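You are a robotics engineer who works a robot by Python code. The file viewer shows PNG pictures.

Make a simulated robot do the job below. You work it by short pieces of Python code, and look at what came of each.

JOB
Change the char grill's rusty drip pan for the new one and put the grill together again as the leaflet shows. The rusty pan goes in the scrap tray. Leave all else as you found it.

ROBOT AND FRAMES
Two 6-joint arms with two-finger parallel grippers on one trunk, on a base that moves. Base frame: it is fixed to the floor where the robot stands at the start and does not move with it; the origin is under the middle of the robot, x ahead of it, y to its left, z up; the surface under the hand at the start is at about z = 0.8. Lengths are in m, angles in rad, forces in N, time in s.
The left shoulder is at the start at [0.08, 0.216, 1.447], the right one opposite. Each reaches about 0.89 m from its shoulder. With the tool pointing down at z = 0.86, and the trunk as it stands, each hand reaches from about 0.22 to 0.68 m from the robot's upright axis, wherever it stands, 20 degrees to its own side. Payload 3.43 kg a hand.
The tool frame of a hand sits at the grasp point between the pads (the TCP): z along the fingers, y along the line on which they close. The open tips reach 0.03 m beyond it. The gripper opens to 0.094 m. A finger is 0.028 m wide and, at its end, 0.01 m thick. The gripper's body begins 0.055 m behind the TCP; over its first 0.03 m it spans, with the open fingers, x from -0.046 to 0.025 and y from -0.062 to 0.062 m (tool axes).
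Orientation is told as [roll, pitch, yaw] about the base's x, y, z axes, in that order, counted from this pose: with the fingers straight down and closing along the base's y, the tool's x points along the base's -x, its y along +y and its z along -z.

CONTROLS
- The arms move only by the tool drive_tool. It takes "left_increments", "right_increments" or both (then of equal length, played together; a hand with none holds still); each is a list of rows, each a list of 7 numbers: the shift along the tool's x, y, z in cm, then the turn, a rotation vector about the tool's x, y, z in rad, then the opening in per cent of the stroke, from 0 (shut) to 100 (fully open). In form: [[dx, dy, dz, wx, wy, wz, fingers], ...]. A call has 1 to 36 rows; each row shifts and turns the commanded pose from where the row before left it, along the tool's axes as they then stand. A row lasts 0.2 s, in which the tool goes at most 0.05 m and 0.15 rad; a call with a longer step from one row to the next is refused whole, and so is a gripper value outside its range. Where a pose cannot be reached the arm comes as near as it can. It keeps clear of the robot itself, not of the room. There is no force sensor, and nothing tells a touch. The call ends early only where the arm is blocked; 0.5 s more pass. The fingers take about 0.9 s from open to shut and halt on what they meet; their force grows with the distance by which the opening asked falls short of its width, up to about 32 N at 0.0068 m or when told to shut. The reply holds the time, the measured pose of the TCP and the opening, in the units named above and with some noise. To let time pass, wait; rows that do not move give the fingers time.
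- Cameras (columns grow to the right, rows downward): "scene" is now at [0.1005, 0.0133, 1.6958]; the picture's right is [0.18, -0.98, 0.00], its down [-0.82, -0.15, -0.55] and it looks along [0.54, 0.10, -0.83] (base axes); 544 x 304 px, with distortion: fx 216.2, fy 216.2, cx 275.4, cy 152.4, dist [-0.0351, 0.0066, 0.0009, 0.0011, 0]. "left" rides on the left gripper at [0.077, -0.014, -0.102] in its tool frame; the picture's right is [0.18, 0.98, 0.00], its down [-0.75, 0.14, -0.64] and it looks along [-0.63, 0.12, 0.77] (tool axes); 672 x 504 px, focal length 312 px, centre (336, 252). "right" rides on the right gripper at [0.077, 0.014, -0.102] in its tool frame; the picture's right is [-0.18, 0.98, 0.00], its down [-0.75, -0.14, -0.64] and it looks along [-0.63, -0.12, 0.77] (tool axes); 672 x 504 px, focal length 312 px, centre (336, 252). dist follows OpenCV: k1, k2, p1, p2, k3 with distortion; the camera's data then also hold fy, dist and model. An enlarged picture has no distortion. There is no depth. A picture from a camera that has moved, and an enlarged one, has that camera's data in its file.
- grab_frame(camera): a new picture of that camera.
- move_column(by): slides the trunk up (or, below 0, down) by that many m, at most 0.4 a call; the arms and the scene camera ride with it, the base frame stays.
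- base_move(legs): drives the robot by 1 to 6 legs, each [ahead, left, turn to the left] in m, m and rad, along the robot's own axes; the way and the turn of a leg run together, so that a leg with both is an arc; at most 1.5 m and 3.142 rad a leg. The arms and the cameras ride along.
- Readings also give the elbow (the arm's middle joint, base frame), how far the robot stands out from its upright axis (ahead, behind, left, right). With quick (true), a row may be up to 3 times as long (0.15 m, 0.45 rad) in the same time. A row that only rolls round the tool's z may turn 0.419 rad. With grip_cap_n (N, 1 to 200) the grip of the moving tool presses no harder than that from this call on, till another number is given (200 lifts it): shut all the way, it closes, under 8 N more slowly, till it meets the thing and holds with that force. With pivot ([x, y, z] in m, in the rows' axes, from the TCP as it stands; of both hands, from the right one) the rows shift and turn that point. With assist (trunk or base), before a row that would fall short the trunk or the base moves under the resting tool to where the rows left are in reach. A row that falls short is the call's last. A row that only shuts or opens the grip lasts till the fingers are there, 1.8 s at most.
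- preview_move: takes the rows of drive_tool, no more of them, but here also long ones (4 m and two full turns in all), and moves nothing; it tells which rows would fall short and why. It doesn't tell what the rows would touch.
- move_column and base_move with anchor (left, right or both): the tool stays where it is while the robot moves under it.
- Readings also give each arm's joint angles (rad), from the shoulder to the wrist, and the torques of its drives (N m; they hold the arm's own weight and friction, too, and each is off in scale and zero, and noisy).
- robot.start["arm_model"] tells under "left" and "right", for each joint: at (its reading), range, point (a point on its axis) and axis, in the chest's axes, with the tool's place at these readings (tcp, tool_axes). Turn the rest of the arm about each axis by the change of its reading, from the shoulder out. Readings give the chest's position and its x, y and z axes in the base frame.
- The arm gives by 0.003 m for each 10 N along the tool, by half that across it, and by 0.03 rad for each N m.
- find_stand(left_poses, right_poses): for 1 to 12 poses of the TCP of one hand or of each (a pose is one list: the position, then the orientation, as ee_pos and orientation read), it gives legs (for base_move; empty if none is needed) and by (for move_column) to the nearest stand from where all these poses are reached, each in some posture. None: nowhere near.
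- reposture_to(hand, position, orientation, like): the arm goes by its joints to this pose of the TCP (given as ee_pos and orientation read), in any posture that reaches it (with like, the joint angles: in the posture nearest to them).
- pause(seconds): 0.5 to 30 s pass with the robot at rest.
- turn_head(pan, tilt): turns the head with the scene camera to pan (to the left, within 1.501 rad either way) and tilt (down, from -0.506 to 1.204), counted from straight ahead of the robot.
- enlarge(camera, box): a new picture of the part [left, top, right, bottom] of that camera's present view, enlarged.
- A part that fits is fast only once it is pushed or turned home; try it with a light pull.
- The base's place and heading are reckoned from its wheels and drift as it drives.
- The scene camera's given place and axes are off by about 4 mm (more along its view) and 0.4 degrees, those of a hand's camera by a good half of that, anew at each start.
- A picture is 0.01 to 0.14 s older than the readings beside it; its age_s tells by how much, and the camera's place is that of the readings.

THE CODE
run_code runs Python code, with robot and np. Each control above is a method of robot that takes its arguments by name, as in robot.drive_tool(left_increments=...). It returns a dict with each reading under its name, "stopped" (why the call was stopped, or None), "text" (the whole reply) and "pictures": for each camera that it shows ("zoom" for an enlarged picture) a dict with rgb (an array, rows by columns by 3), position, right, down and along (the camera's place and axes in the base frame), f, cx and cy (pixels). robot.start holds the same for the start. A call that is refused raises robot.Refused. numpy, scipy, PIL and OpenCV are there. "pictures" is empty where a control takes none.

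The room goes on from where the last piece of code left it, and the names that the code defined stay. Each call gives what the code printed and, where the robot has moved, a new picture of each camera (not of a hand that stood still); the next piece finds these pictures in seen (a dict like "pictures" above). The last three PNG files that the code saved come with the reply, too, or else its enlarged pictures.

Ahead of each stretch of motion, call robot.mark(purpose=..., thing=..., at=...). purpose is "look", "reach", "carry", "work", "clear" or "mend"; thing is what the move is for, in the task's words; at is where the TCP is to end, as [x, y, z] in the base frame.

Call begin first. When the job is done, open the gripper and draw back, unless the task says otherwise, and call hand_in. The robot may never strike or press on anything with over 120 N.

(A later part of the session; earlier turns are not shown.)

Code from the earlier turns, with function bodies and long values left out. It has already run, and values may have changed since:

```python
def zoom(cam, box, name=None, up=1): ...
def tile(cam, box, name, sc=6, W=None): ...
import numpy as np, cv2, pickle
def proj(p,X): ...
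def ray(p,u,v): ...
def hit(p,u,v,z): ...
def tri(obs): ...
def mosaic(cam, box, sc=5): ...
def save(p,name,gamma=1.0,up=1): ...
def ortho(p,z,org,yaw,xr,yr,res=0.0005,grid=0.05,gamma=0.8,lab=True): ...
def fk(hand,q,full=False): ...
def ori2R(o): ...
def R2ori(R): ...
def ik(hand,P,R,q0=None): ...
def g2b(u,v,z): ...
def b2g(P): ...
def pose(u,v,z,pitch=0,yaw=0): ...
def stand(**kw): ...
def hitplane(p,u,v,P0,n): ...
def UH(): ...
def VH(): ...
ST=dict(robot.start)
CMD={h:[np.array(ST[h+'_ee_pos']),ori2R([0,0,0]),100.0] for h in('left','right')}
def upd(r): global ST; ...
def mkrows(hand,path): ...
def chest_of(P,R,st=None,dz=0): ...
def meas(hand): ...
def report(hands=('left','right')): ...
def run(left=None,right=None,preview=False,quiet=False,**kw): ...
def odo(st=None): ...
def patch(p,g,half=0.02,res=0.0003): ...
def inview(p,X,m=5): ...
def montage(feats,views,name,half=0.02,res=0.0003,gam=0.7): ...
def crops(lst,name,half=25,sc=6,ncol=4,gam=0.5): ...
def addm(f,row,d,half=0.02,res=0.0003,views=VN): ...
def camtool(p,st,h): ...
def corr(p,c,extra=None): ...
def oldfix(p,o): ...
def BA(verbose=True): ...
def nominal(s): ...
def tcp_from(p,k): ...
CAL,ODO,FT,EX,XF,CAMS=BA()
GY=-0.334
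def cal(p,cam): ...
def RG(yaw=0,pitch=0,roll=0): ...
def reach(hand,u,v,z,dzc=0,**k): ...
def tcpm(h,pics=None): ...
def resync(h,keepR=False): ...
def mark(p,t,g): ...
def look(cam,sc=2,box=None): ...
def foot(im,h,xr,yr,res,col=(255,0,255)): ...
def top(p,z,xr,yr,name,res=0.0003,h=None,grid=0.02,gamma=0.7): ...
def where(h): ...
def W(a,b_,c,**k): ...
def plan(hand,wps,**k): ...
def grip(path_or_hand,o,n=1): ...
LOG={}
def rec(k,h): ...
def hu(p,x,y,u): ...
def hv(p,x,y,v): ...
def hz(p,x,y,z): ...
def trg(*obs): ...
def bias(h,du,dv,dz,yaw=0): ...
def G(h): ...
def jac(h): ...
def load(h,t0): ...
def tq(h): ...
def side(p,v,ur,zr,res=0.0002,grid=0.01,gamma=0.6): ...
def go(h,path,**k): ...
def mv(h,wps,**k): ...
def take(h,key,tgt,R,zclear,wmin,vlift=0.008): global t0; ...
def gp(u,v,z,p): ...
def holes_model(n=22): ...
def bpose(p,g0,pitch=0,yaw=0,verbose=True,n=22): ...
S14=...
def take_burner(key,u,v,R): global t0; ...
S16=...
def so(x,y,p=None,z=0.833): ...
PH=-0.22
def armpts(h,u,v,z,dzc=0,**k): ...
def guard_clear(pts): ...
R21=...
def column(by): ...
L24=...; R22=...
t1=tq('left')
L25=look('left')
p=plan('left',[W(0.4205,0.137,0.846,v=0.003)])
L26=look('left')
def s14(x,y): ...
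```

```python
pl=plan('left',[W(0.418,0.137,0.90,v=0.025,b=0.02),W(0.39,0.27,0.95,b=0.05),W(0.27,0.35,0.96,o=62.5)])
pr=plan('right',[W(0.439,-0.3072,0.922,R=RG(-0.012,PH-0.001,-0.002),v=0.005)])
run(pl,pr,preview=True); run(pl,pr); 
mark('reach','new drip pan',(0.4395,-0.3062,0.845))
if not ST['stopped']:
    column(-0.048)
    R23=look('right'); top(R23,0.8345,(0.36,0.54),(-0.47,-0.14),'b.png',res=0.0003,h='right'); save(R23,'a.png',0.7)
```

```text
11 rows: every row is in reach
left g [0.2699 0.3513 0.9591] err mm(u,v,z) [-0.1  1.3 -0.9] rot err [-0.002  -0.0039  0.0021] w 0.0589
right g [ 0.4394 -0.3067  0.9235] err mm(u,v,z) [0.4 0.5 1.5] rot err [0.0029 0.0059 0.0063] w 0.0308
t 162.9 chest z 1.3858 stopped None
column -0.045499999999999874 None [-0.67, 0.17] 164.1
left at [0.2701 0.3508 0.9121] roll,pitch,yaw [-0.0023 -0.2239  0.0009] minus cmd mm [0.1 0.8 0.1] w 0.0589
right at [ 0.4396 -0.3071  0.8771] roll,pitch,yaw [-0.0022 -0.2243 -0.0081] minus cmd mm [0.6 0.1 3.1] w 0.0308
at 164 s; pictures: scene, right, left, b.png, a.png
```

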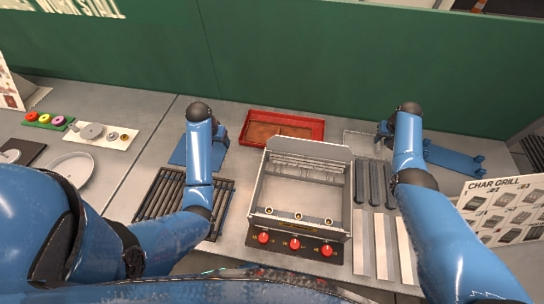

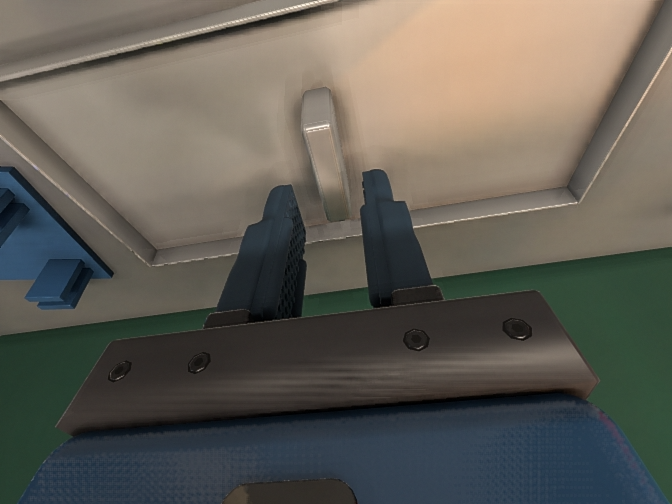

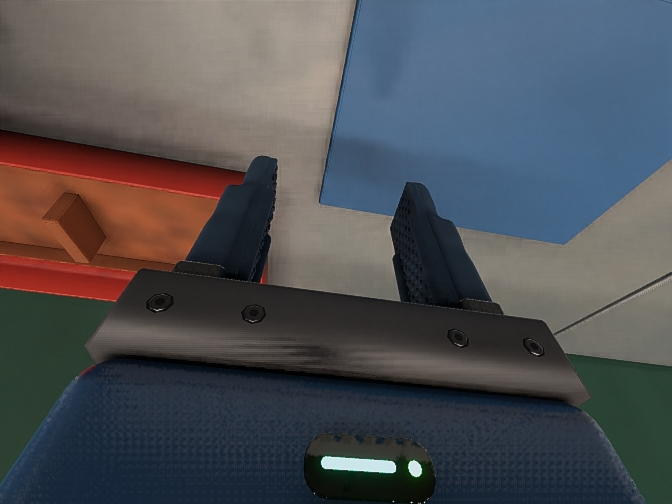

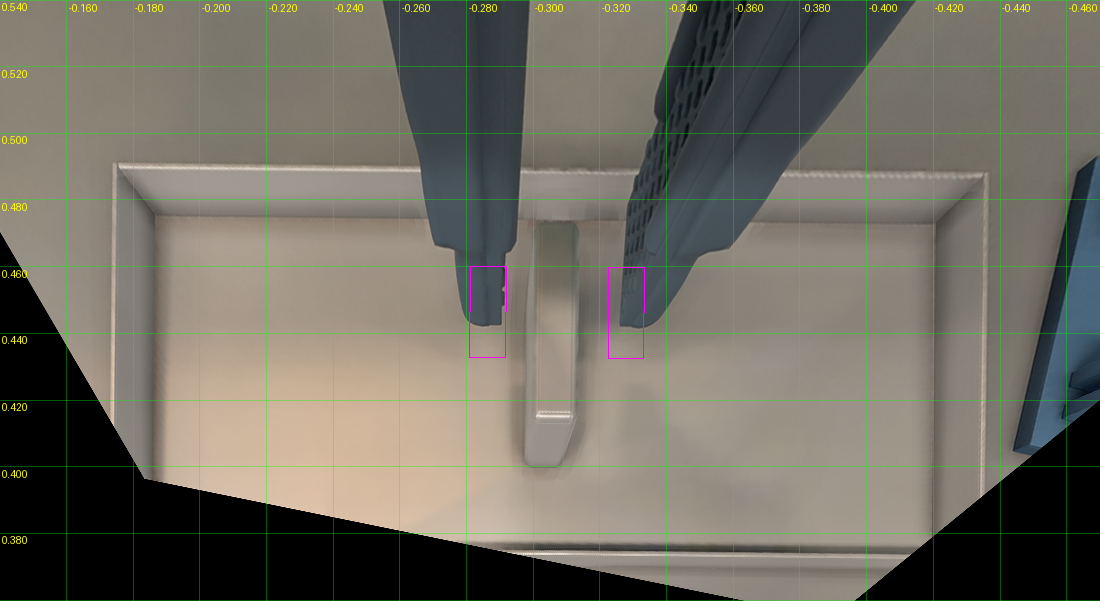

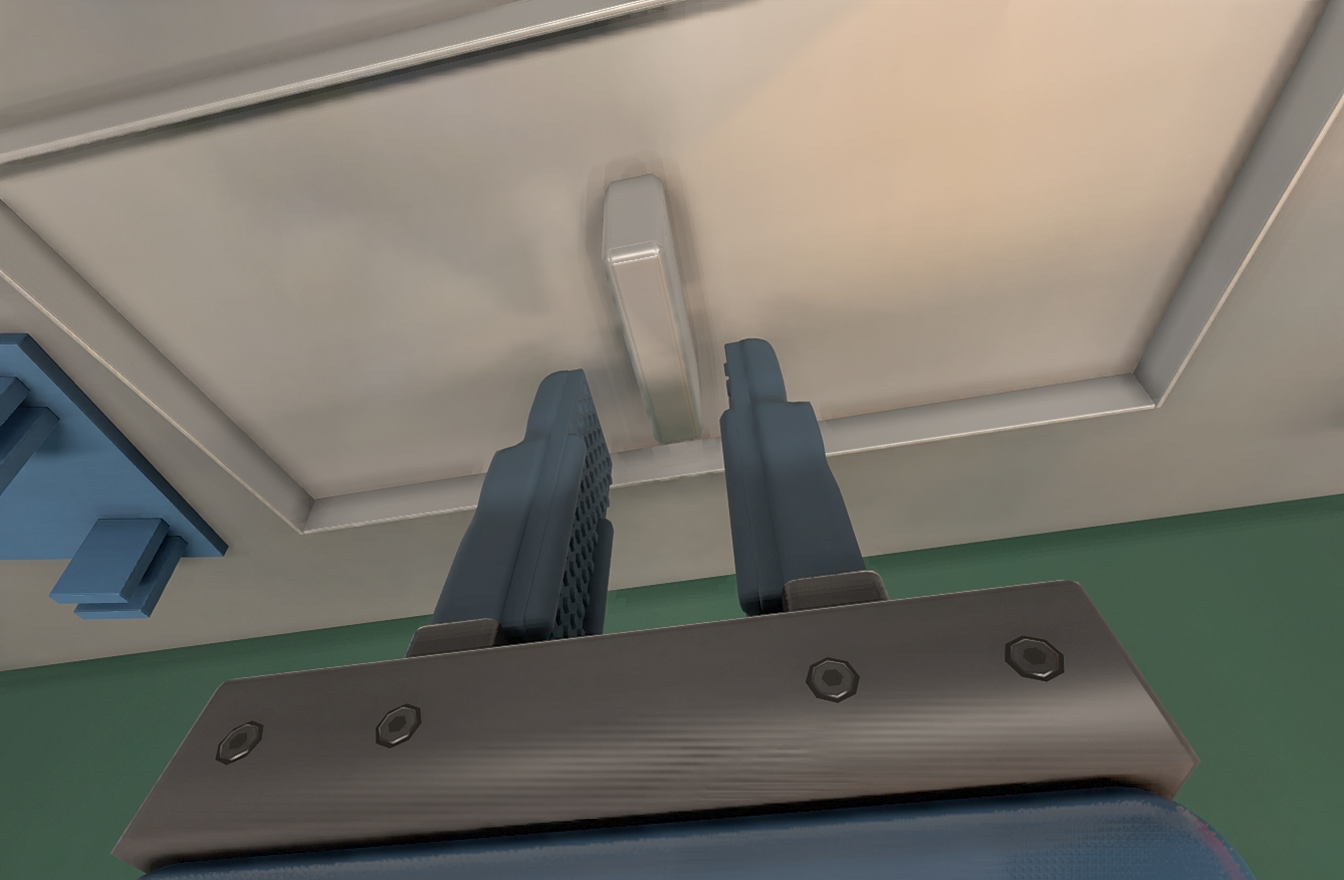

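```python
bias('right',0,0,0.0022)
p=plan('right',[W(0.4395,-0.307,0.8445,R=RG(-0.013,PH,-0.001),v=0.012)]); go('right',p,preview=True); go('right',p); t0=tq('right')
go('right',grip('right',0,2)); rec('newpan','right'); R24=look('right'); save(R24,'a.png',0.7)
if 0.010<ST['right_width']<0.0155:
    mark('carry','new drip pan',(0.136,0,0.867))
    mv('right',[W(0.4395,-0.307,0.852,v=0.0035,b=0),W(0.4395,-0.307,0.925,v=0.02)],acc=0.008); load('right',t0)
    R25=look('right'); save(R25,'b.png',0.7)
    if ST['right_width']>0.01:
        column(0.16)
        S18=look('scene',box=[140,100,470,285]); save(S18,'c.png',0.7)
```

```text
3 rows: every row is in reach
right at [ 0.4403 -0.3053  0.8444] roll,pitch,yaw [-0.0003 -0.2224 -0.008 ] minus cmd mm [ 0.8  1.7 -0.1] w 0.0308
  t 165.2 stopped None tq [ 0.29 25.07  1.    5.37  0.06  0.23 -0.05]
right at [ 0.4409 -0.306   0.8443] roll,pitch,yaw [-0.0019 -0.2221 -0.01  ] minus cmd mm [ 1.4  1.  -0.2] w 0.0137
  t 166.1 stopped None tq [ 0.26 23.52  1.01  5.64  0.17  0.14 -0.08]
right at [ 0.4398 -0.3066  0.924 ] roll,pitch,yaw [ 0.0007 -0.2208 -0.0082] minus cmd mm [ 0.3  0.4 -1. ] w 0.0137
  t 168.1 stopped None tq [ 0.75 26.5   1.08  7.15  0.18  0.33 -0.11]
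  load [-8.34  0.74  5.08 -0.06 -1.56  0.05] fz only 2.8 dtq [ 0.46  1.43  1.78  0.12  0.1  -0.06]
column 0.15689999999999982 None [-0.83, 0.01] 170.6
left at [0.2713 0.3509 1.0704] roll,pitch,yaw [-0.0028 -0.222   0.0019] minus cmd mm [ 1.3  0.9 -1.6] w 0.0589
right at [ 0.4399 -0.3058  1.0829] roll,pitch,yaw [ 0.0006 -0.2207 -0.0086] minus cmd mm [ 0.4  1.2 -2.1] w 0.0137
at 171 s; pictures: scene, right, left, a.png, b.png, c.png
```

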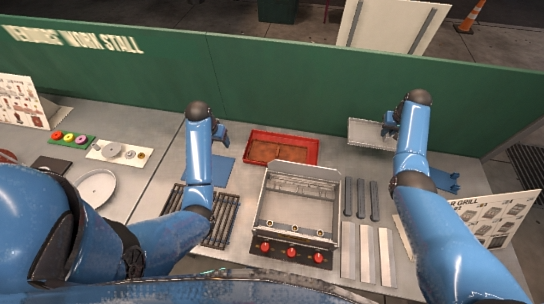

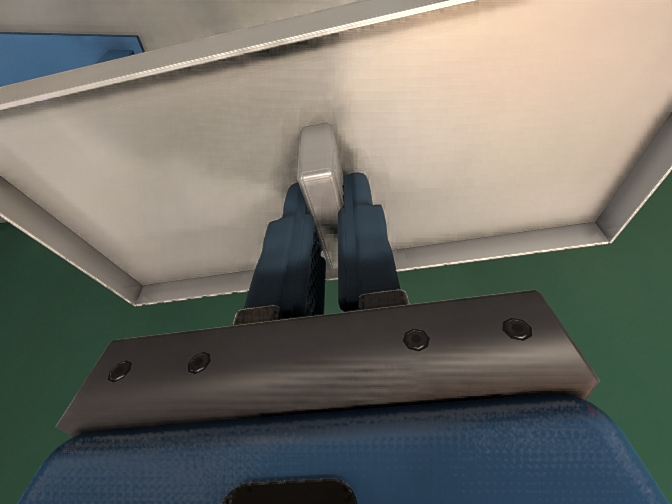

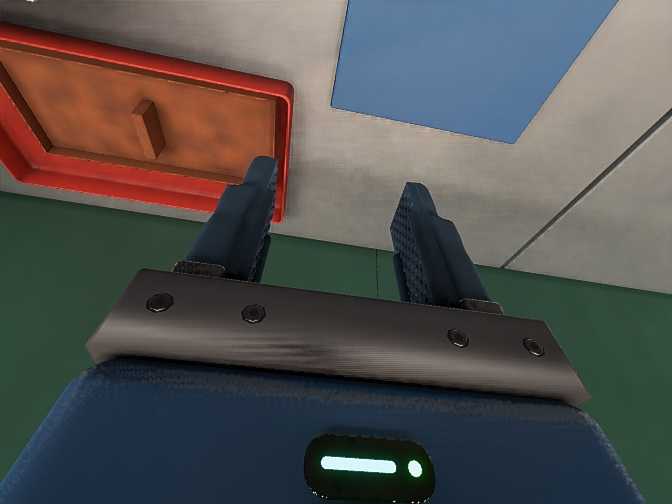

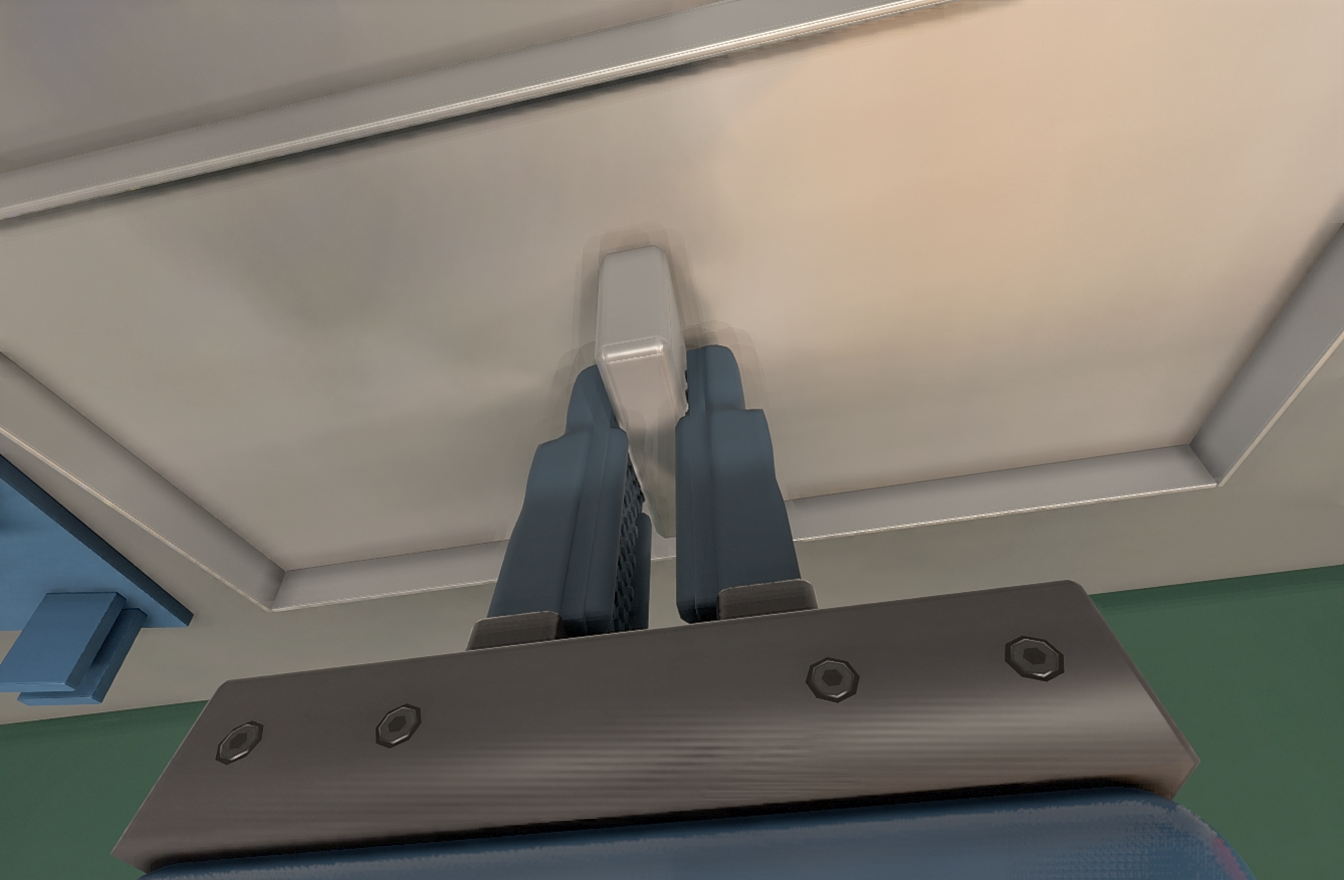

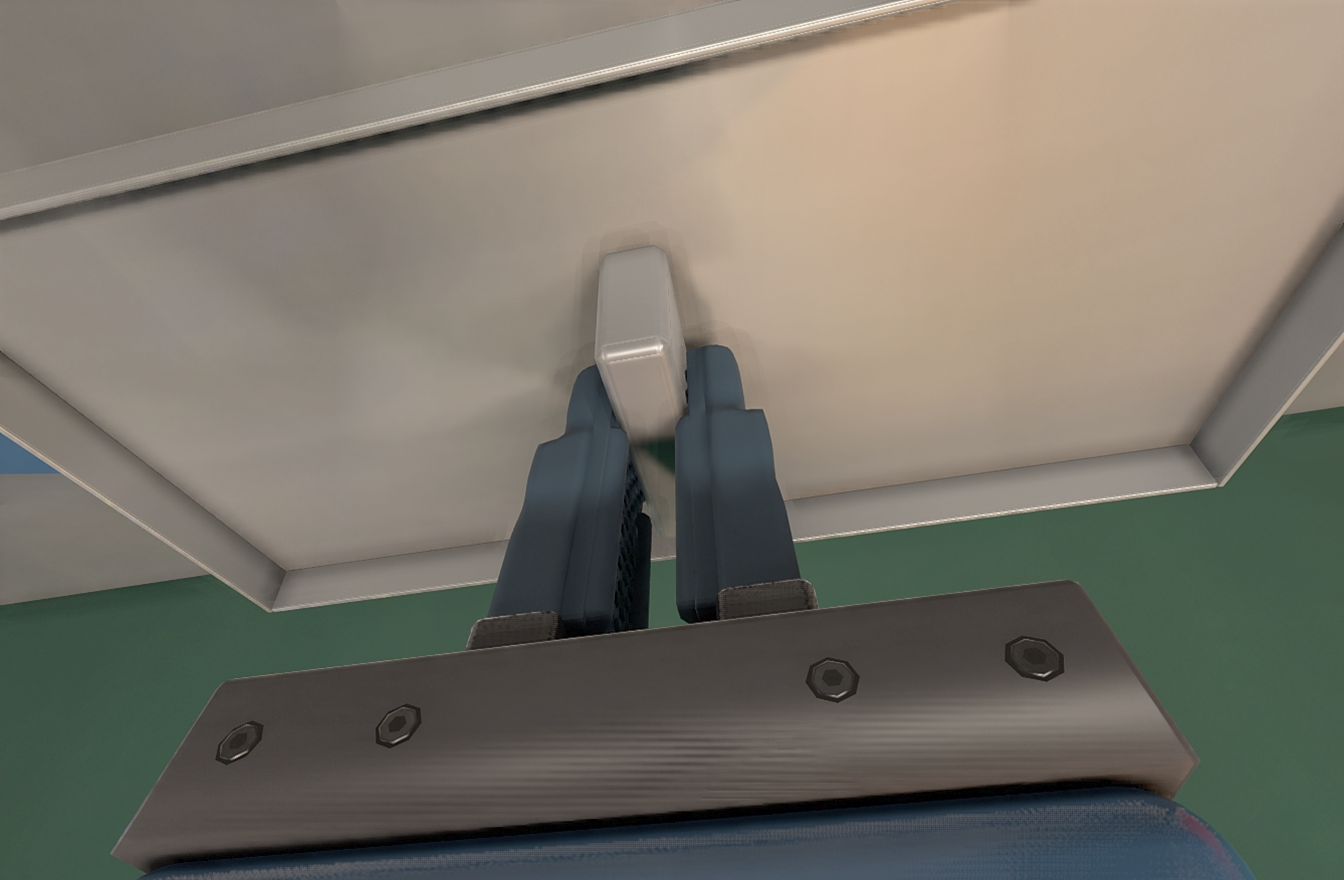

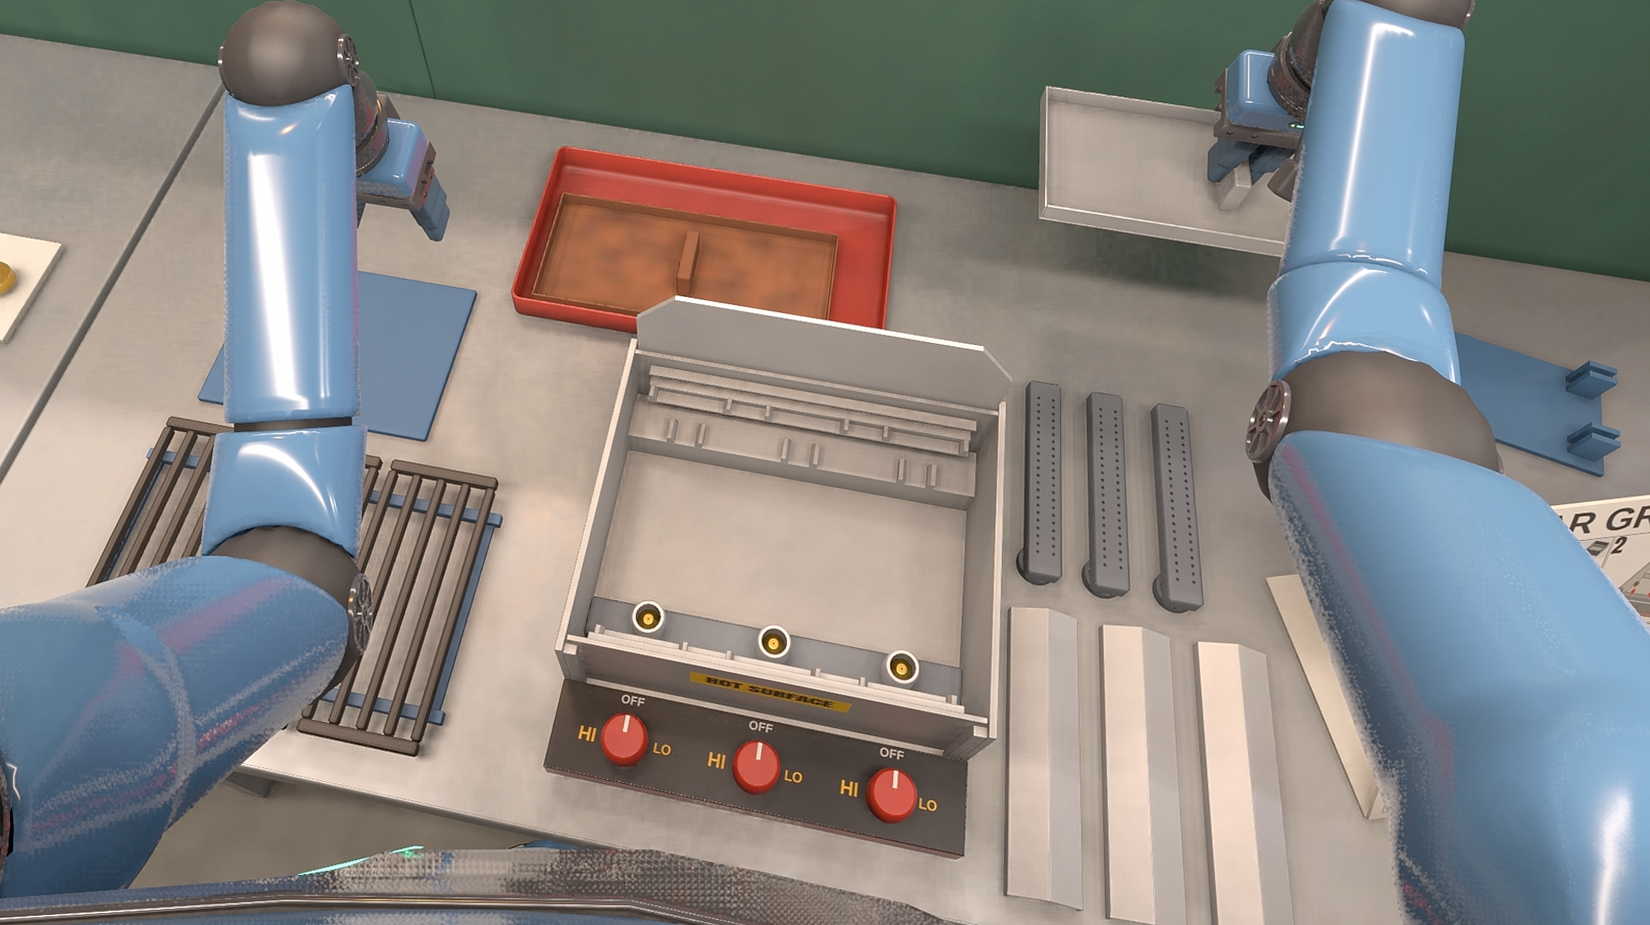

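```python
def panpose(p,z,RR,RL,fr):
    a=hz(p,*RR,z); b=hz(p,*RL,z); c=[hz(p,*f,z) for f in fr]
    yaw=-np.arctan2(b[0]-a[0],b[1]-a[1]); n=np.array([np.cos(yaw),np.sin(yaw),0]); dep=np.mean([(a-k)@n for k in c])
    cen=(a+b)/2-n*dep/2; print('centre',cen,'yaw',round(yaw,4),'width',round(np.linalg.norm(a-b),4),'depth',round(dep,4)); return cen,yaw
print('old, in bay'); co,yo=panpose(LOG['pan_in']['pic'],0.841,(136,470),(1068,598),[(700,52),(1200,172)])
print('tcp',b2g(tcp_from(corr(LOG['pan_in']['pic'],-CAL['L']),'L')[0]))
print('new, on table'); cn,yn=panpose(R24,0.8182,(271,610),(1220,486),[(300,143),(700,50)])
Pn,Rn=tcp_from(corr(R24,-CAL['R']),'R'); print('tcp',b2g(Pn),R2ori(Rn)-[0,0,GY],'offset',cn-b2g(Pn))
bias('right',0.0004,0.0008,-0.002,0.003); bias('left',0.0008,0.0008,-0.0015)
```

```text
old, in bay
centre [0.1388 0.0018 0.841 ] yaw 0.0025 width 0.2962 depth 0.1306
tcp [0.1368 0.0009 0.8672]
new, on table
centre [ 0.4426 -0.3046  0.8182] yaw -0.0173 width 0.2939 depth 0.1298
tcp [ 0.4411 -0.3063  0.8443] [-0.0006 -0.2212 -0.0089] offset [ 0.0015  0.0016 -0.0261]
at 171 s; pictures: none, as the robot has not moved
```

```python
p=plan('right',[W(0.30,-0.16,1.086,b=0.06),W(0.137,-0.001,1.084,R=RG(0.003,PH-0.002),b=0.03),W(0.137,-0.001,0.985,v=0.03)],acc=0.012)
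print(np.array([b2g(x[0]) for x in p]))
r=go('right',p,preview=True)
if 'every row' in r['text'] if r else True:
    pass
```

```text
[[ 0.4288 -0.2946  1.0832]
 [ 0.4095 -0.2744  1.0837]
 [ 0.3819 -0.2456  1.0842]
 [ 0.3508 -0.213   1.0849]
 [ 0.3195 -0.1806  1.0855]
 [ 0.2879 -0.1486  1.0857]
 [ 0.2559 -0.117   1.0855]
 [ 0.2237 -0.0856  1.0851]
 [ 0.1915 -0.0542  1.0847]
 [ 0.1598 -0.0233  1.0843]
 [ 0.1413 -0.0052  1.075 ]
 [ 0.137  -0.001   1.051 ]
 [ 0.137  -0.001   1.021 ]
 [ 0.137  -0.001   0.997 ]
 [ 0.137  -0.001   0.985 ]]
15 rows: every row is in reach
at 171 s; pictures: scene
```

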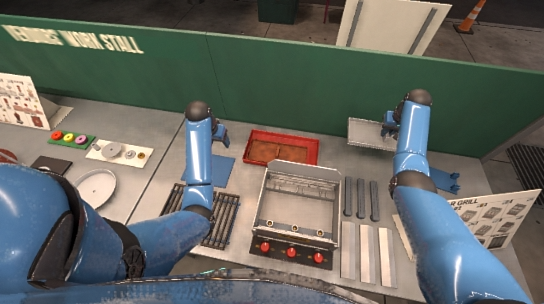

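```python
go('right',p)
R26=look('right'); save(R26,'a.png',0.7)
z=b2g(tcpm('right')[0])[2]-0.0261
S19=look('scene'); top(S19,z,(-0.02,0.28),(-0.17,0.17),'b.png',res=0.0003); print(z)
panpose(R26,z,(271,610),(1220,486),[(300,143),(700,50)])
```

```text
right at [ 0.1384 -0.0001  0.9846] roll,pitch,yaw [-0.001  -0.2234 -0.0025] minus cmd mm [ 1.4  0.9 -0.4] w 0.0137
  t 174.0 stopped None tq [ 0.71 13.04  1.11  7.39 -0.23  0.16 -0.08]
0.9584928643171767
centre [0.1402 0.0022 0.9585] yaw -0.0091 width 0.2942 depth 0.1301
at 174 s; pictures: scene, right, a.png, b.png
```

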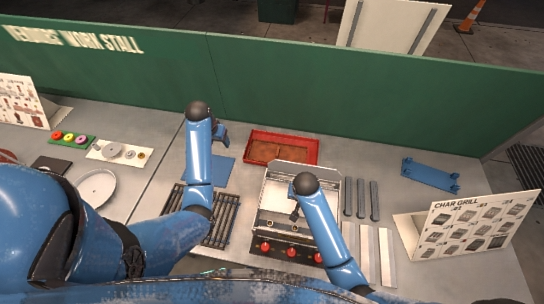

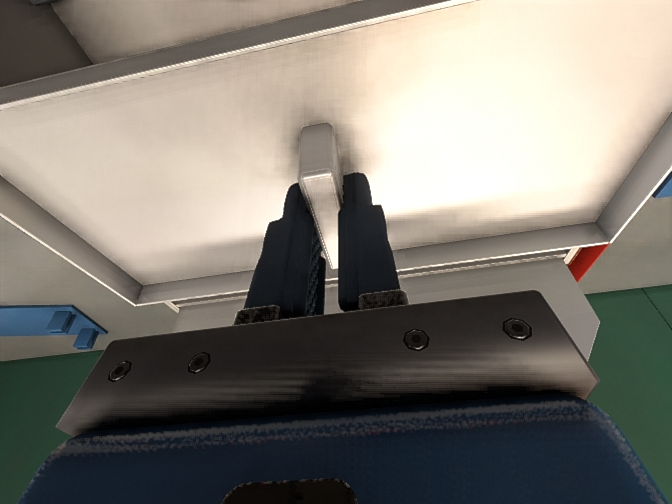

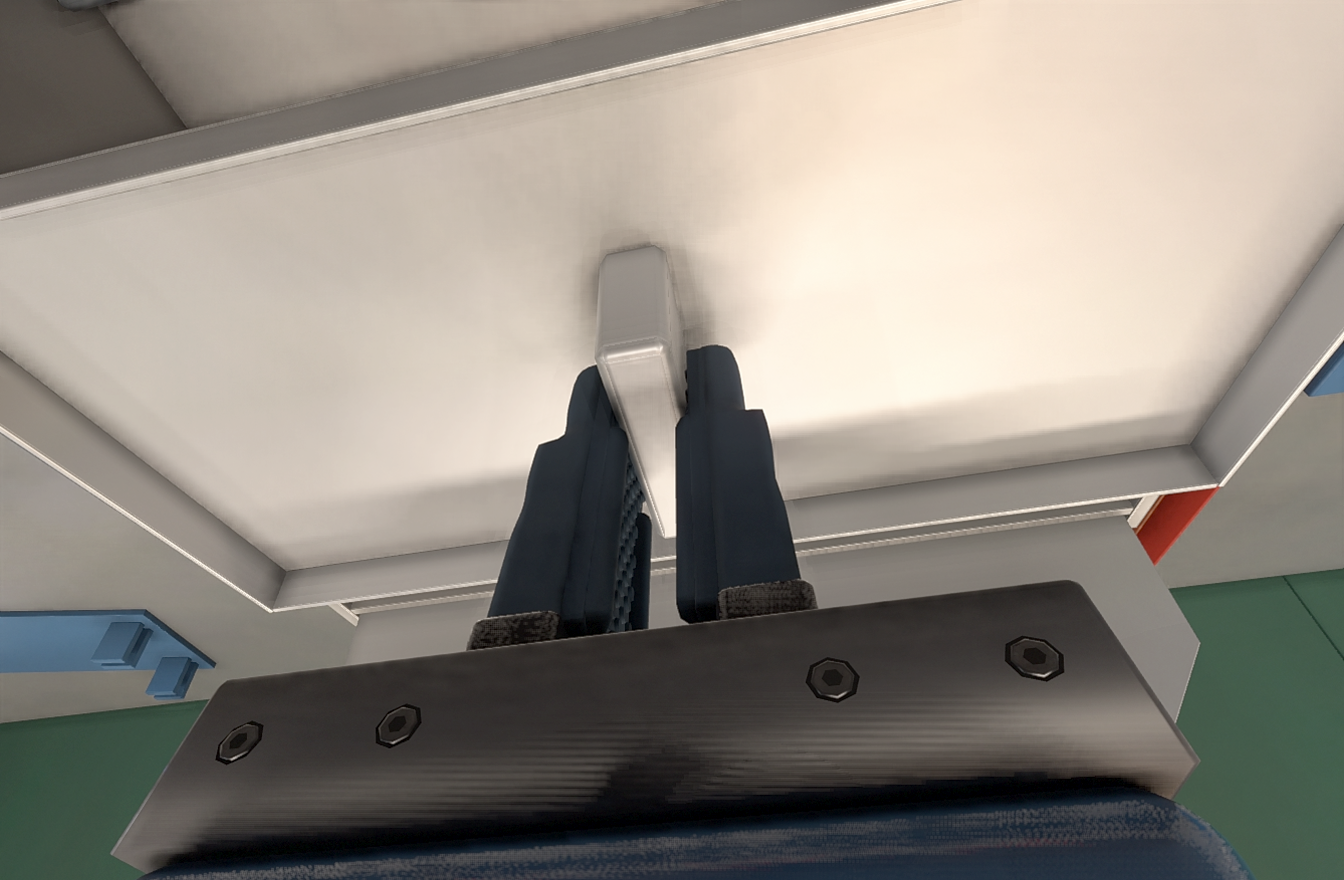

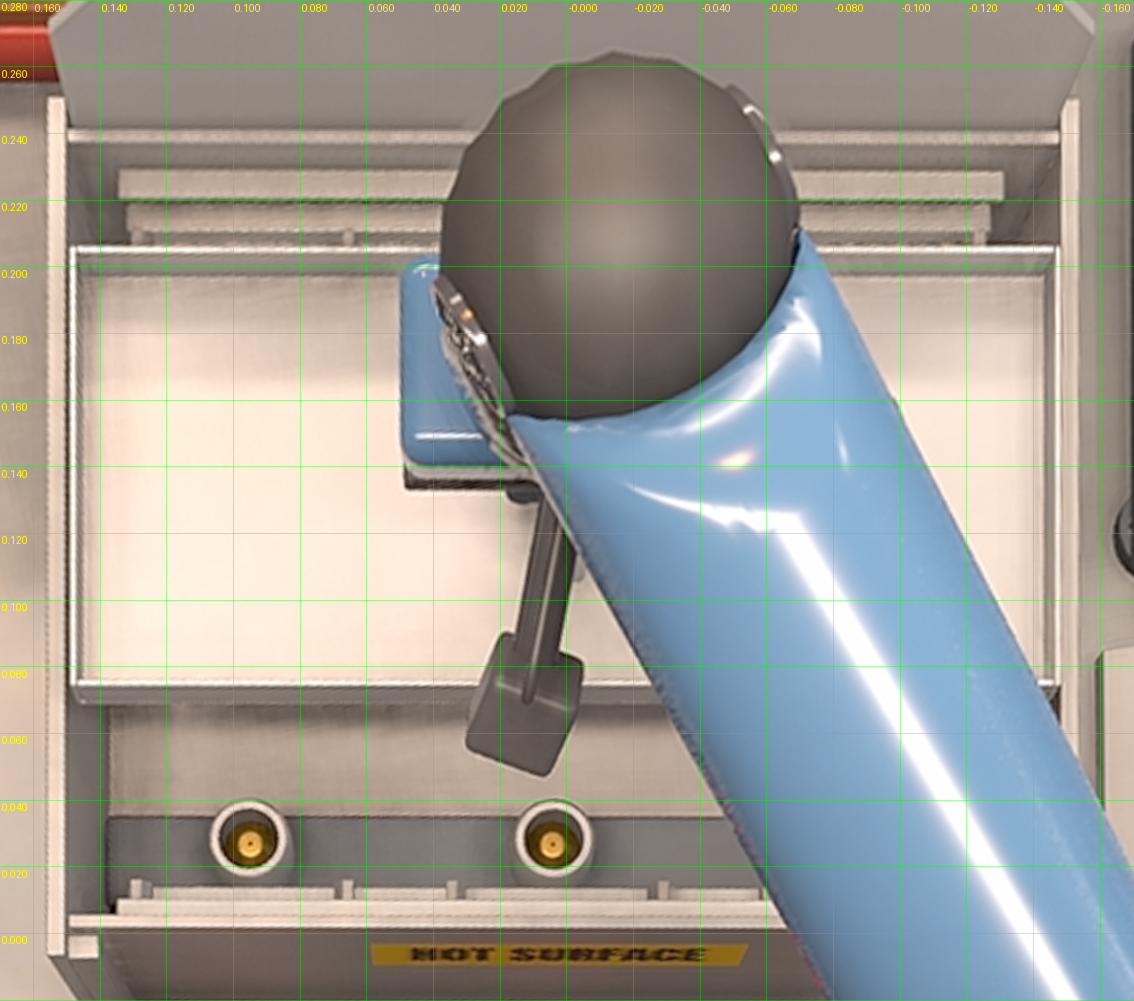

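```python
t1=tq('right')
mv('right',[W(0.1355,-0.0015,0.92,v=0.02,b=0),W(0.1355,-0.0015,0.88,v=0.009,b=0),W(0.1355,-0.0015,0.867,v=0.005)],acc=0.008,vend=0.003); load('right',t1)
R27=look('right'); save(R27,'a.png',0.7)
S20=look('scene'); top(S20,0.841,(-0.02,0.28),(-0.17,0.17),'b.png',res=0.0003); top(S16,0.841,(-0.02,0.28),(-0.17,0.17),'c.png',res=0.0003)
```

```text
right at [ 0.1352 -0.0017  0.8682] roll,pitch,yaw [-0.0027 -0.2223 -0.0014] minus cmd mm [-0.3 -0.2  1.2] w 0.0137
  t 176.7 stopped None tq [ 0.71 12.42  0.82  7.43 -0.2   0.27  0.01]
  load [-1.66 -0.81  0.12  0.25 -0.41 -0.04] fz only -0.8 dtq [ 0.   -0.62  0.04  0.03  0.11  0.09]
at 177 s; pictures: scene, right, a.png, b.png, c.png
```

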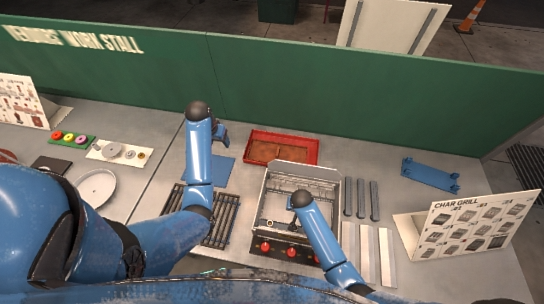

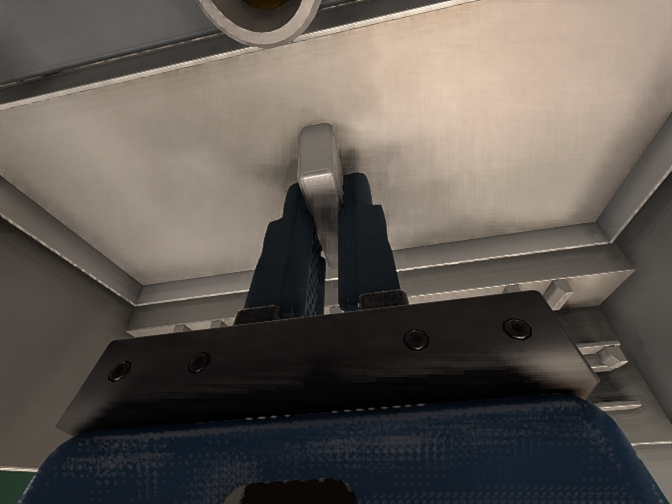

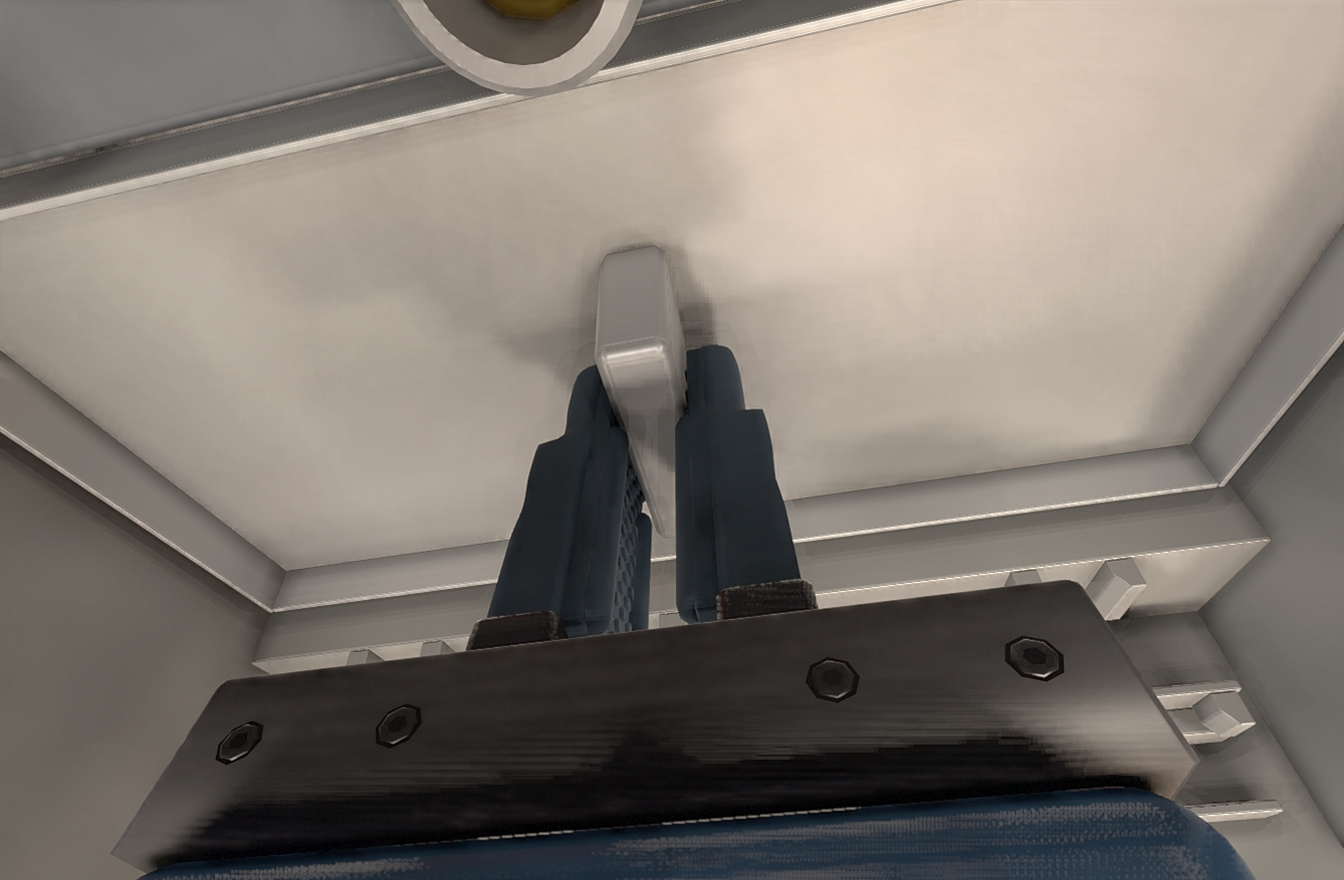

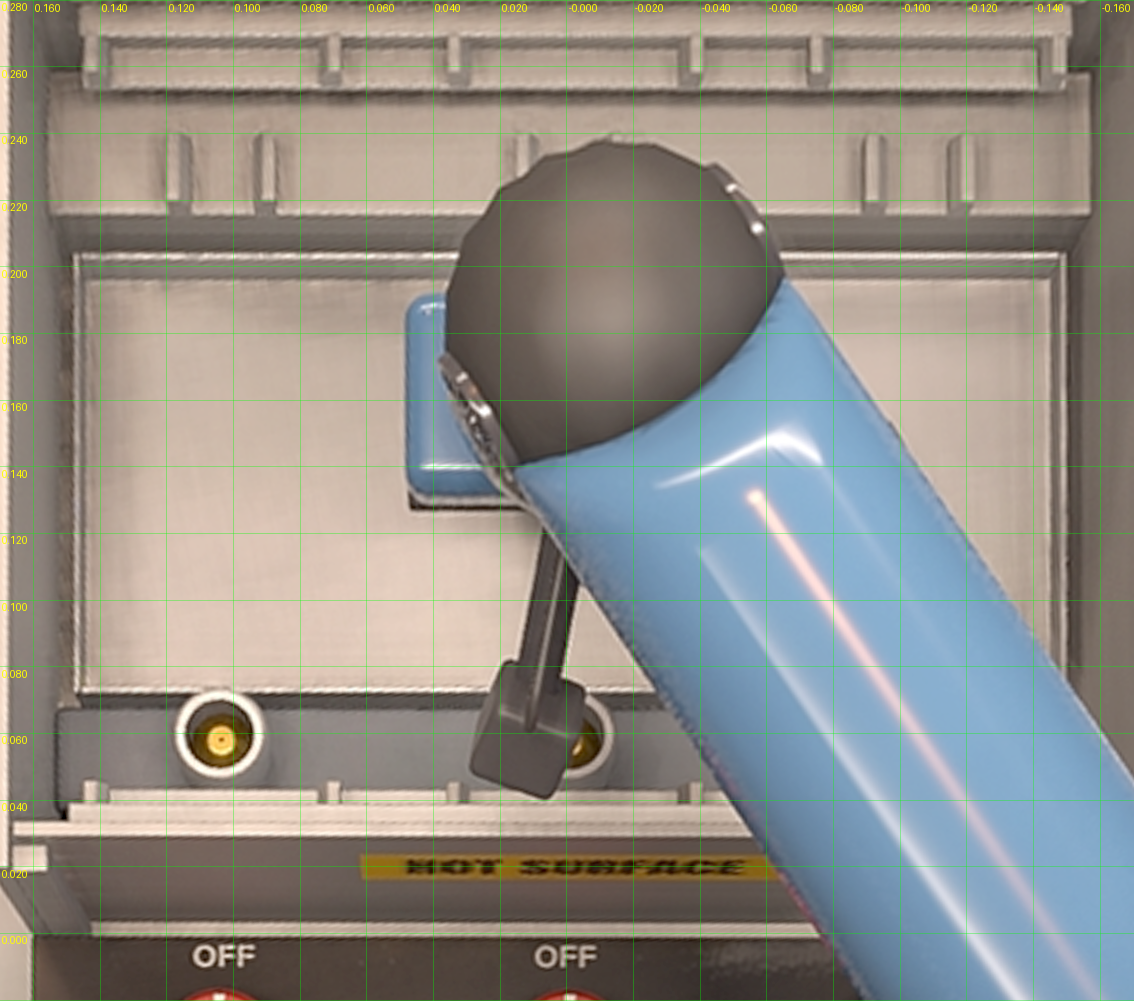

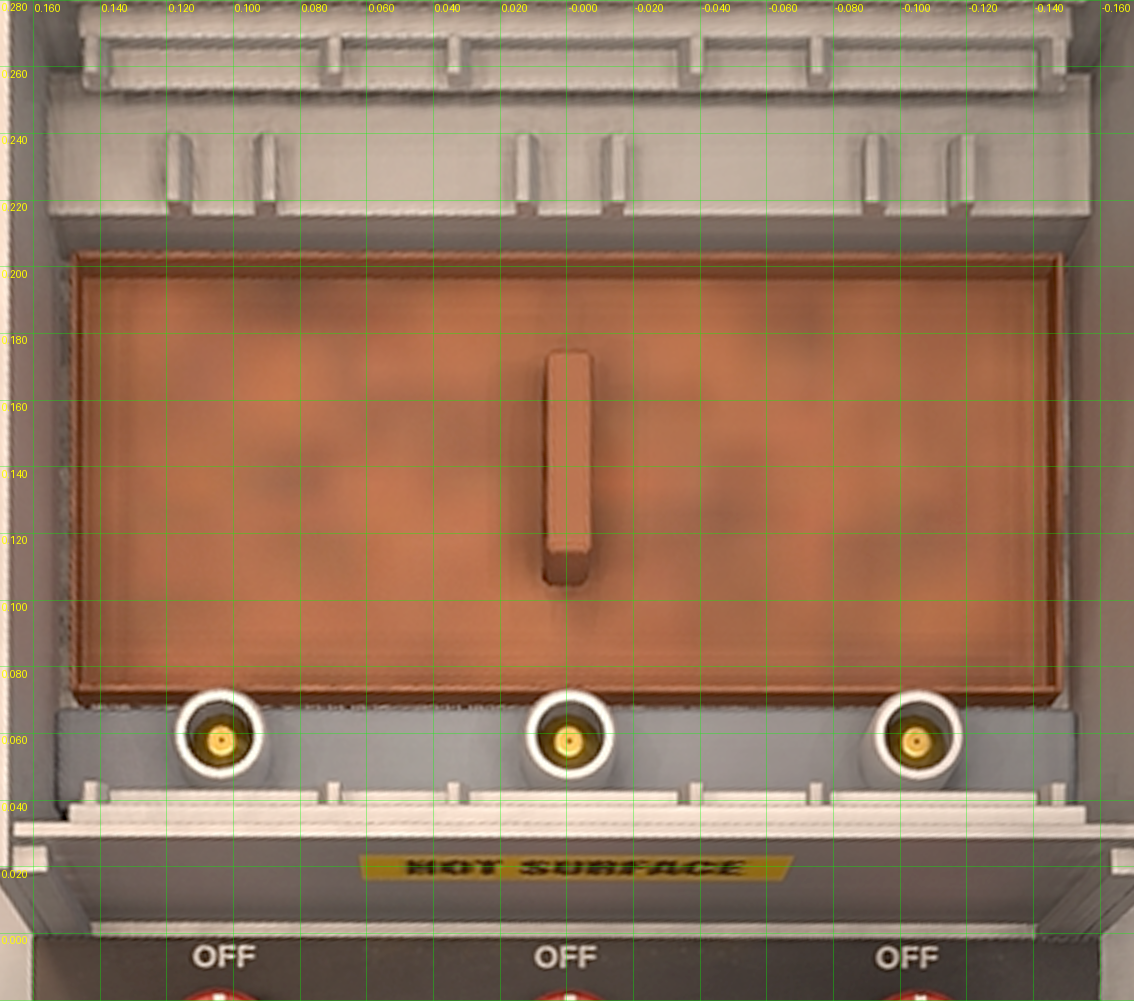

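```python
import inspect
where('right'); where('left')
print(list(LOG.keys()))
```

```text
right at [ 0.1352 -0.0017  0.8682] roll,pitch,yaw [-0.0027 -0.2223 -0.0014] minus cmd mm [-0.3 -0.2  1.2] w 0.0137
left at [0.2711 0.3511 1.0709] roll,pitch,yaw [-0.0031 -0.2228  0.0024] minus cmd mm [0.3 0.3 0.4] w 0.0589
['grateL_in', 'grateL_out', 'grateM_in', 'grateM_out', 'grateR_in', 'grateR_out', 'tentR_in', 'tentR_out', 'tentM_in', 'tentM_out', 'tentL_in', 'tentL_out', 'burnR_in', 'burnR_out', 'burnM_in', 'burnM_out', 'burnL_in', 'burnL_out', 'pan_in', 'newpan']
at 177 s; pictures: none, as the robot has not moved
```

```python
for k in LOG: 
    print(k, {a:(np.round(b,4) if a in('g','x') else '') for a,b in LOG[k].items()} if isinstance(LOG[k],dict) else type(LOG[k]))
p=robot.grab_frame(camera='right')['pictures']['right']
save(p,'a.png',0.8)
p=robot.grab_frame(camera='scene')['pictures']['scene']
save(p,'b.png',0.8,2)
```

```text
grateL_in {'g': array([0.1312, 0.1036, 0.9391]), 'R': '', 'cmd': '', 'cmdR': '', 'w': '', 'tq': ''}
grateL_out {'g': array([0.0428, 0.5347, 0.8305]), 'R': '', 'cmd': '', 'cmdR': '', 'w': '', 'tq': ''}
grateM_in {'g': array([0.1313, 0.0012, 0.9387]), 'R': '', 'cmd': '', 'cmdR': '', 'w': '', 'tq': ''}
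grateM_out {'g': array([0.0428, 0.4255, 0.8305]), 'R': '', 'cmd': '', 'cmdR': '', 'w': '', 'tq': ''}
grateR_in {'g': array([ 0.1314, -0.103 ,  0.939 ]), 'R': '', 'cmd': '', 'cmdR': '', 'w': '', 'tq': ''}
grateR_out {'g': array([0.0419, 0.3149, 0.8303]), 'R': '', 'cmd': '', 'cmdR': '', 'w': '', 'tq': ''}
tentR_in {'g': array([ 0.1291, -0.1016,  0.9223]), 'R': '', 'cmd': '', 'cmdR': '', 'w': '', 'tq': ''}
tentR_out {'g': array([ 0.0236, -0.3808,  0.8312]), 'R': '', 'cmd': '', 'cmdR': '', 'w': '', 'tq': ''}
tentM_in {'g': array([ 0.1304, -0.0007,  0.923 ]), 'R': '', 'cmd': '', 'cmdR': '', 'w': '', 'tq': '', 'pic': ''}
tentM_out {'g': array([ 0.0251, -0.303 ,  0.8313]), 'R': '', 'cmd': '', 'cmdR': '', 'w': '', 'tq': ''}
tentL_in {'g': array([0.1294, 0.1025, 0.9229]), 'R': '', 'cmd': '', 'cmdR': '', 'w': '', 'tq': '', 'pic': ''}
tentL_out {'g': array([ 0.024 , -0.2266,  0.8328]), 'R': '', 'cmd': '', 'cmdR': '', 'w': '', 'tq': ''}
burnR_in {'g': array([ 0.1183, -0.1012,  0.8966]), 'R': '', 'cmd': '', 'cmdR': '', 'w': '', 'tq': '', 'pic': ''}
burnR_out {'g': array([ 0.244 , -0.3399,  0.8389]), 'R': '', 'cmd': '', 'cmdR': '', 'w': '', 'tq': '', 'x': array([ 0.1795, -0.3402,  0.8278, -0.0006,  0.0025,  0.0018])}
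burnM_in {'g': array([0.1182, 0.    , 0.8962]), 'R': '', 'cmd': '', 'cmdR': '', 'w': '', 'tq': '', 'pic': '', 'x': array([ 0.0533, -0.0002,  0.8865, -0.0001, -0.0016, -0.0031])}
burnM_out {'g': array([ 0.244 , -0.2787,  0.8384]), 'R': '', 'cmd': '', 'cmdR': '', 'w': '', 'tq': '', 'x': array([ 0.1802, -0.2785,  0.8278, -0.0003,  0.0014, -0.0053])}
burnL_in {'g': array([0.1175, 0.1017, 0.8954]), 'R': '', 'cmd': '', 'cmdR': '', 'w': '', 'tq': '', 'pic': '', 'x': array([ 0.0536,  0.1029,  0.8847, -0.0009, -0.0001, -0.0045])}
burnL_out {'g': array([ 0.2444, -0.2224,  0.8394]), 'R': '', 'cmd': '', 'cmdR': '', 'w': '', 'tq': '', 'x': array([ 0.1812, -0.2227,  0.8277, -0.0003,  0.0001, -0.0038])}
pan_in {'g': array([0.1363, 0.0003, 0.8671]), 'R': '', 'cmd': '', 'cmdR': '', 'w': '', 'tq': '', 'pic': ''}
newpan {'g': array([ 0.4409, -0.306 ,  0.8443]), 'R': '', 'cmd': '', 'cmdR': '', 'w': '', 'tq': ''}
at 177 s; pictures: a.png, b.png
```

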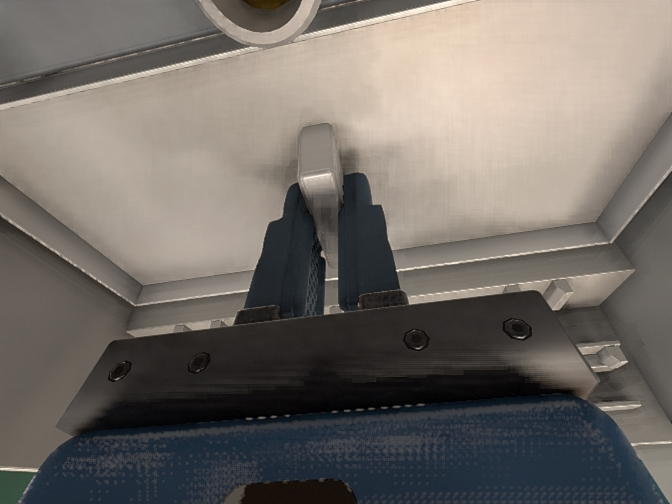

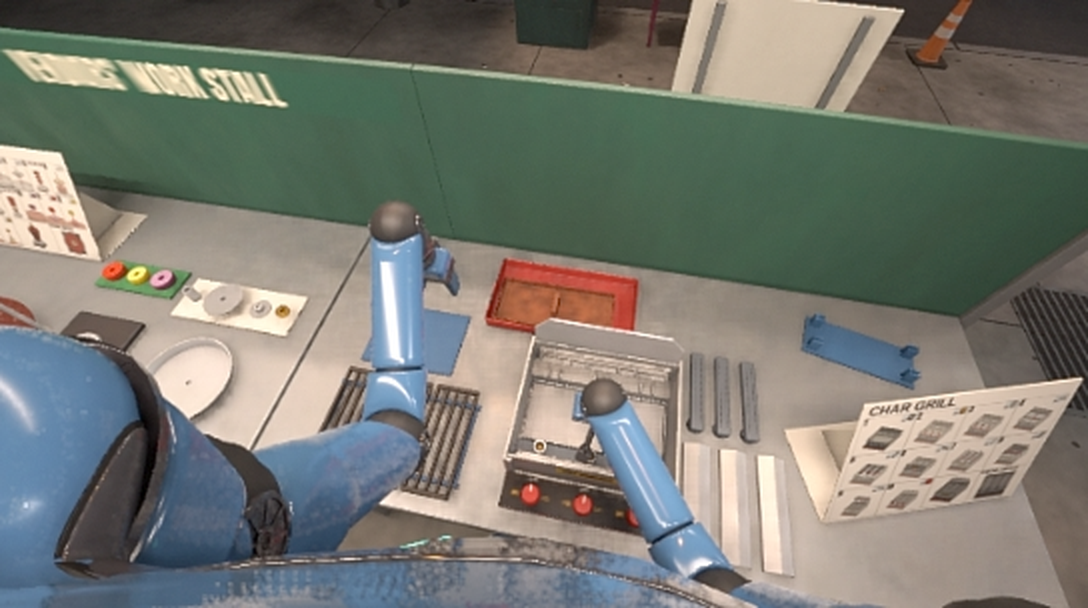

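```python
z=robot.enlarge(camera='scene',box=[405,185,544,268])['pictures']['zoom']
save(z,'a.png',1.0,2)
mark('carry','new drip pan',(0.136,-0.0008,0.866))
t1=tq('right')
mv('right',[W(0.1362,-0.0006,0.865,v=0.002)])
load('right',t1)
```

```text
right at [ 0.1365 -0.0002  0.8682] roll,pitch,yaw [-0.0014 -0.2217 -0.0007] minus cmd mm [0.3 0.4 3.2] w 0.0136
  t 177.6 stopped None tq [ 0.96 11.37  0.96  5.75  0.18  0.12 -0.32]
  load [ 2.92 -0.3  -5.19  0.3   0.75  0.4 ] fz only -3.7 dtq [ 0.25 -1.05 -1.68  0.38 -0.15 -0.33]
at 178 s; pictures: scene, a.png
```

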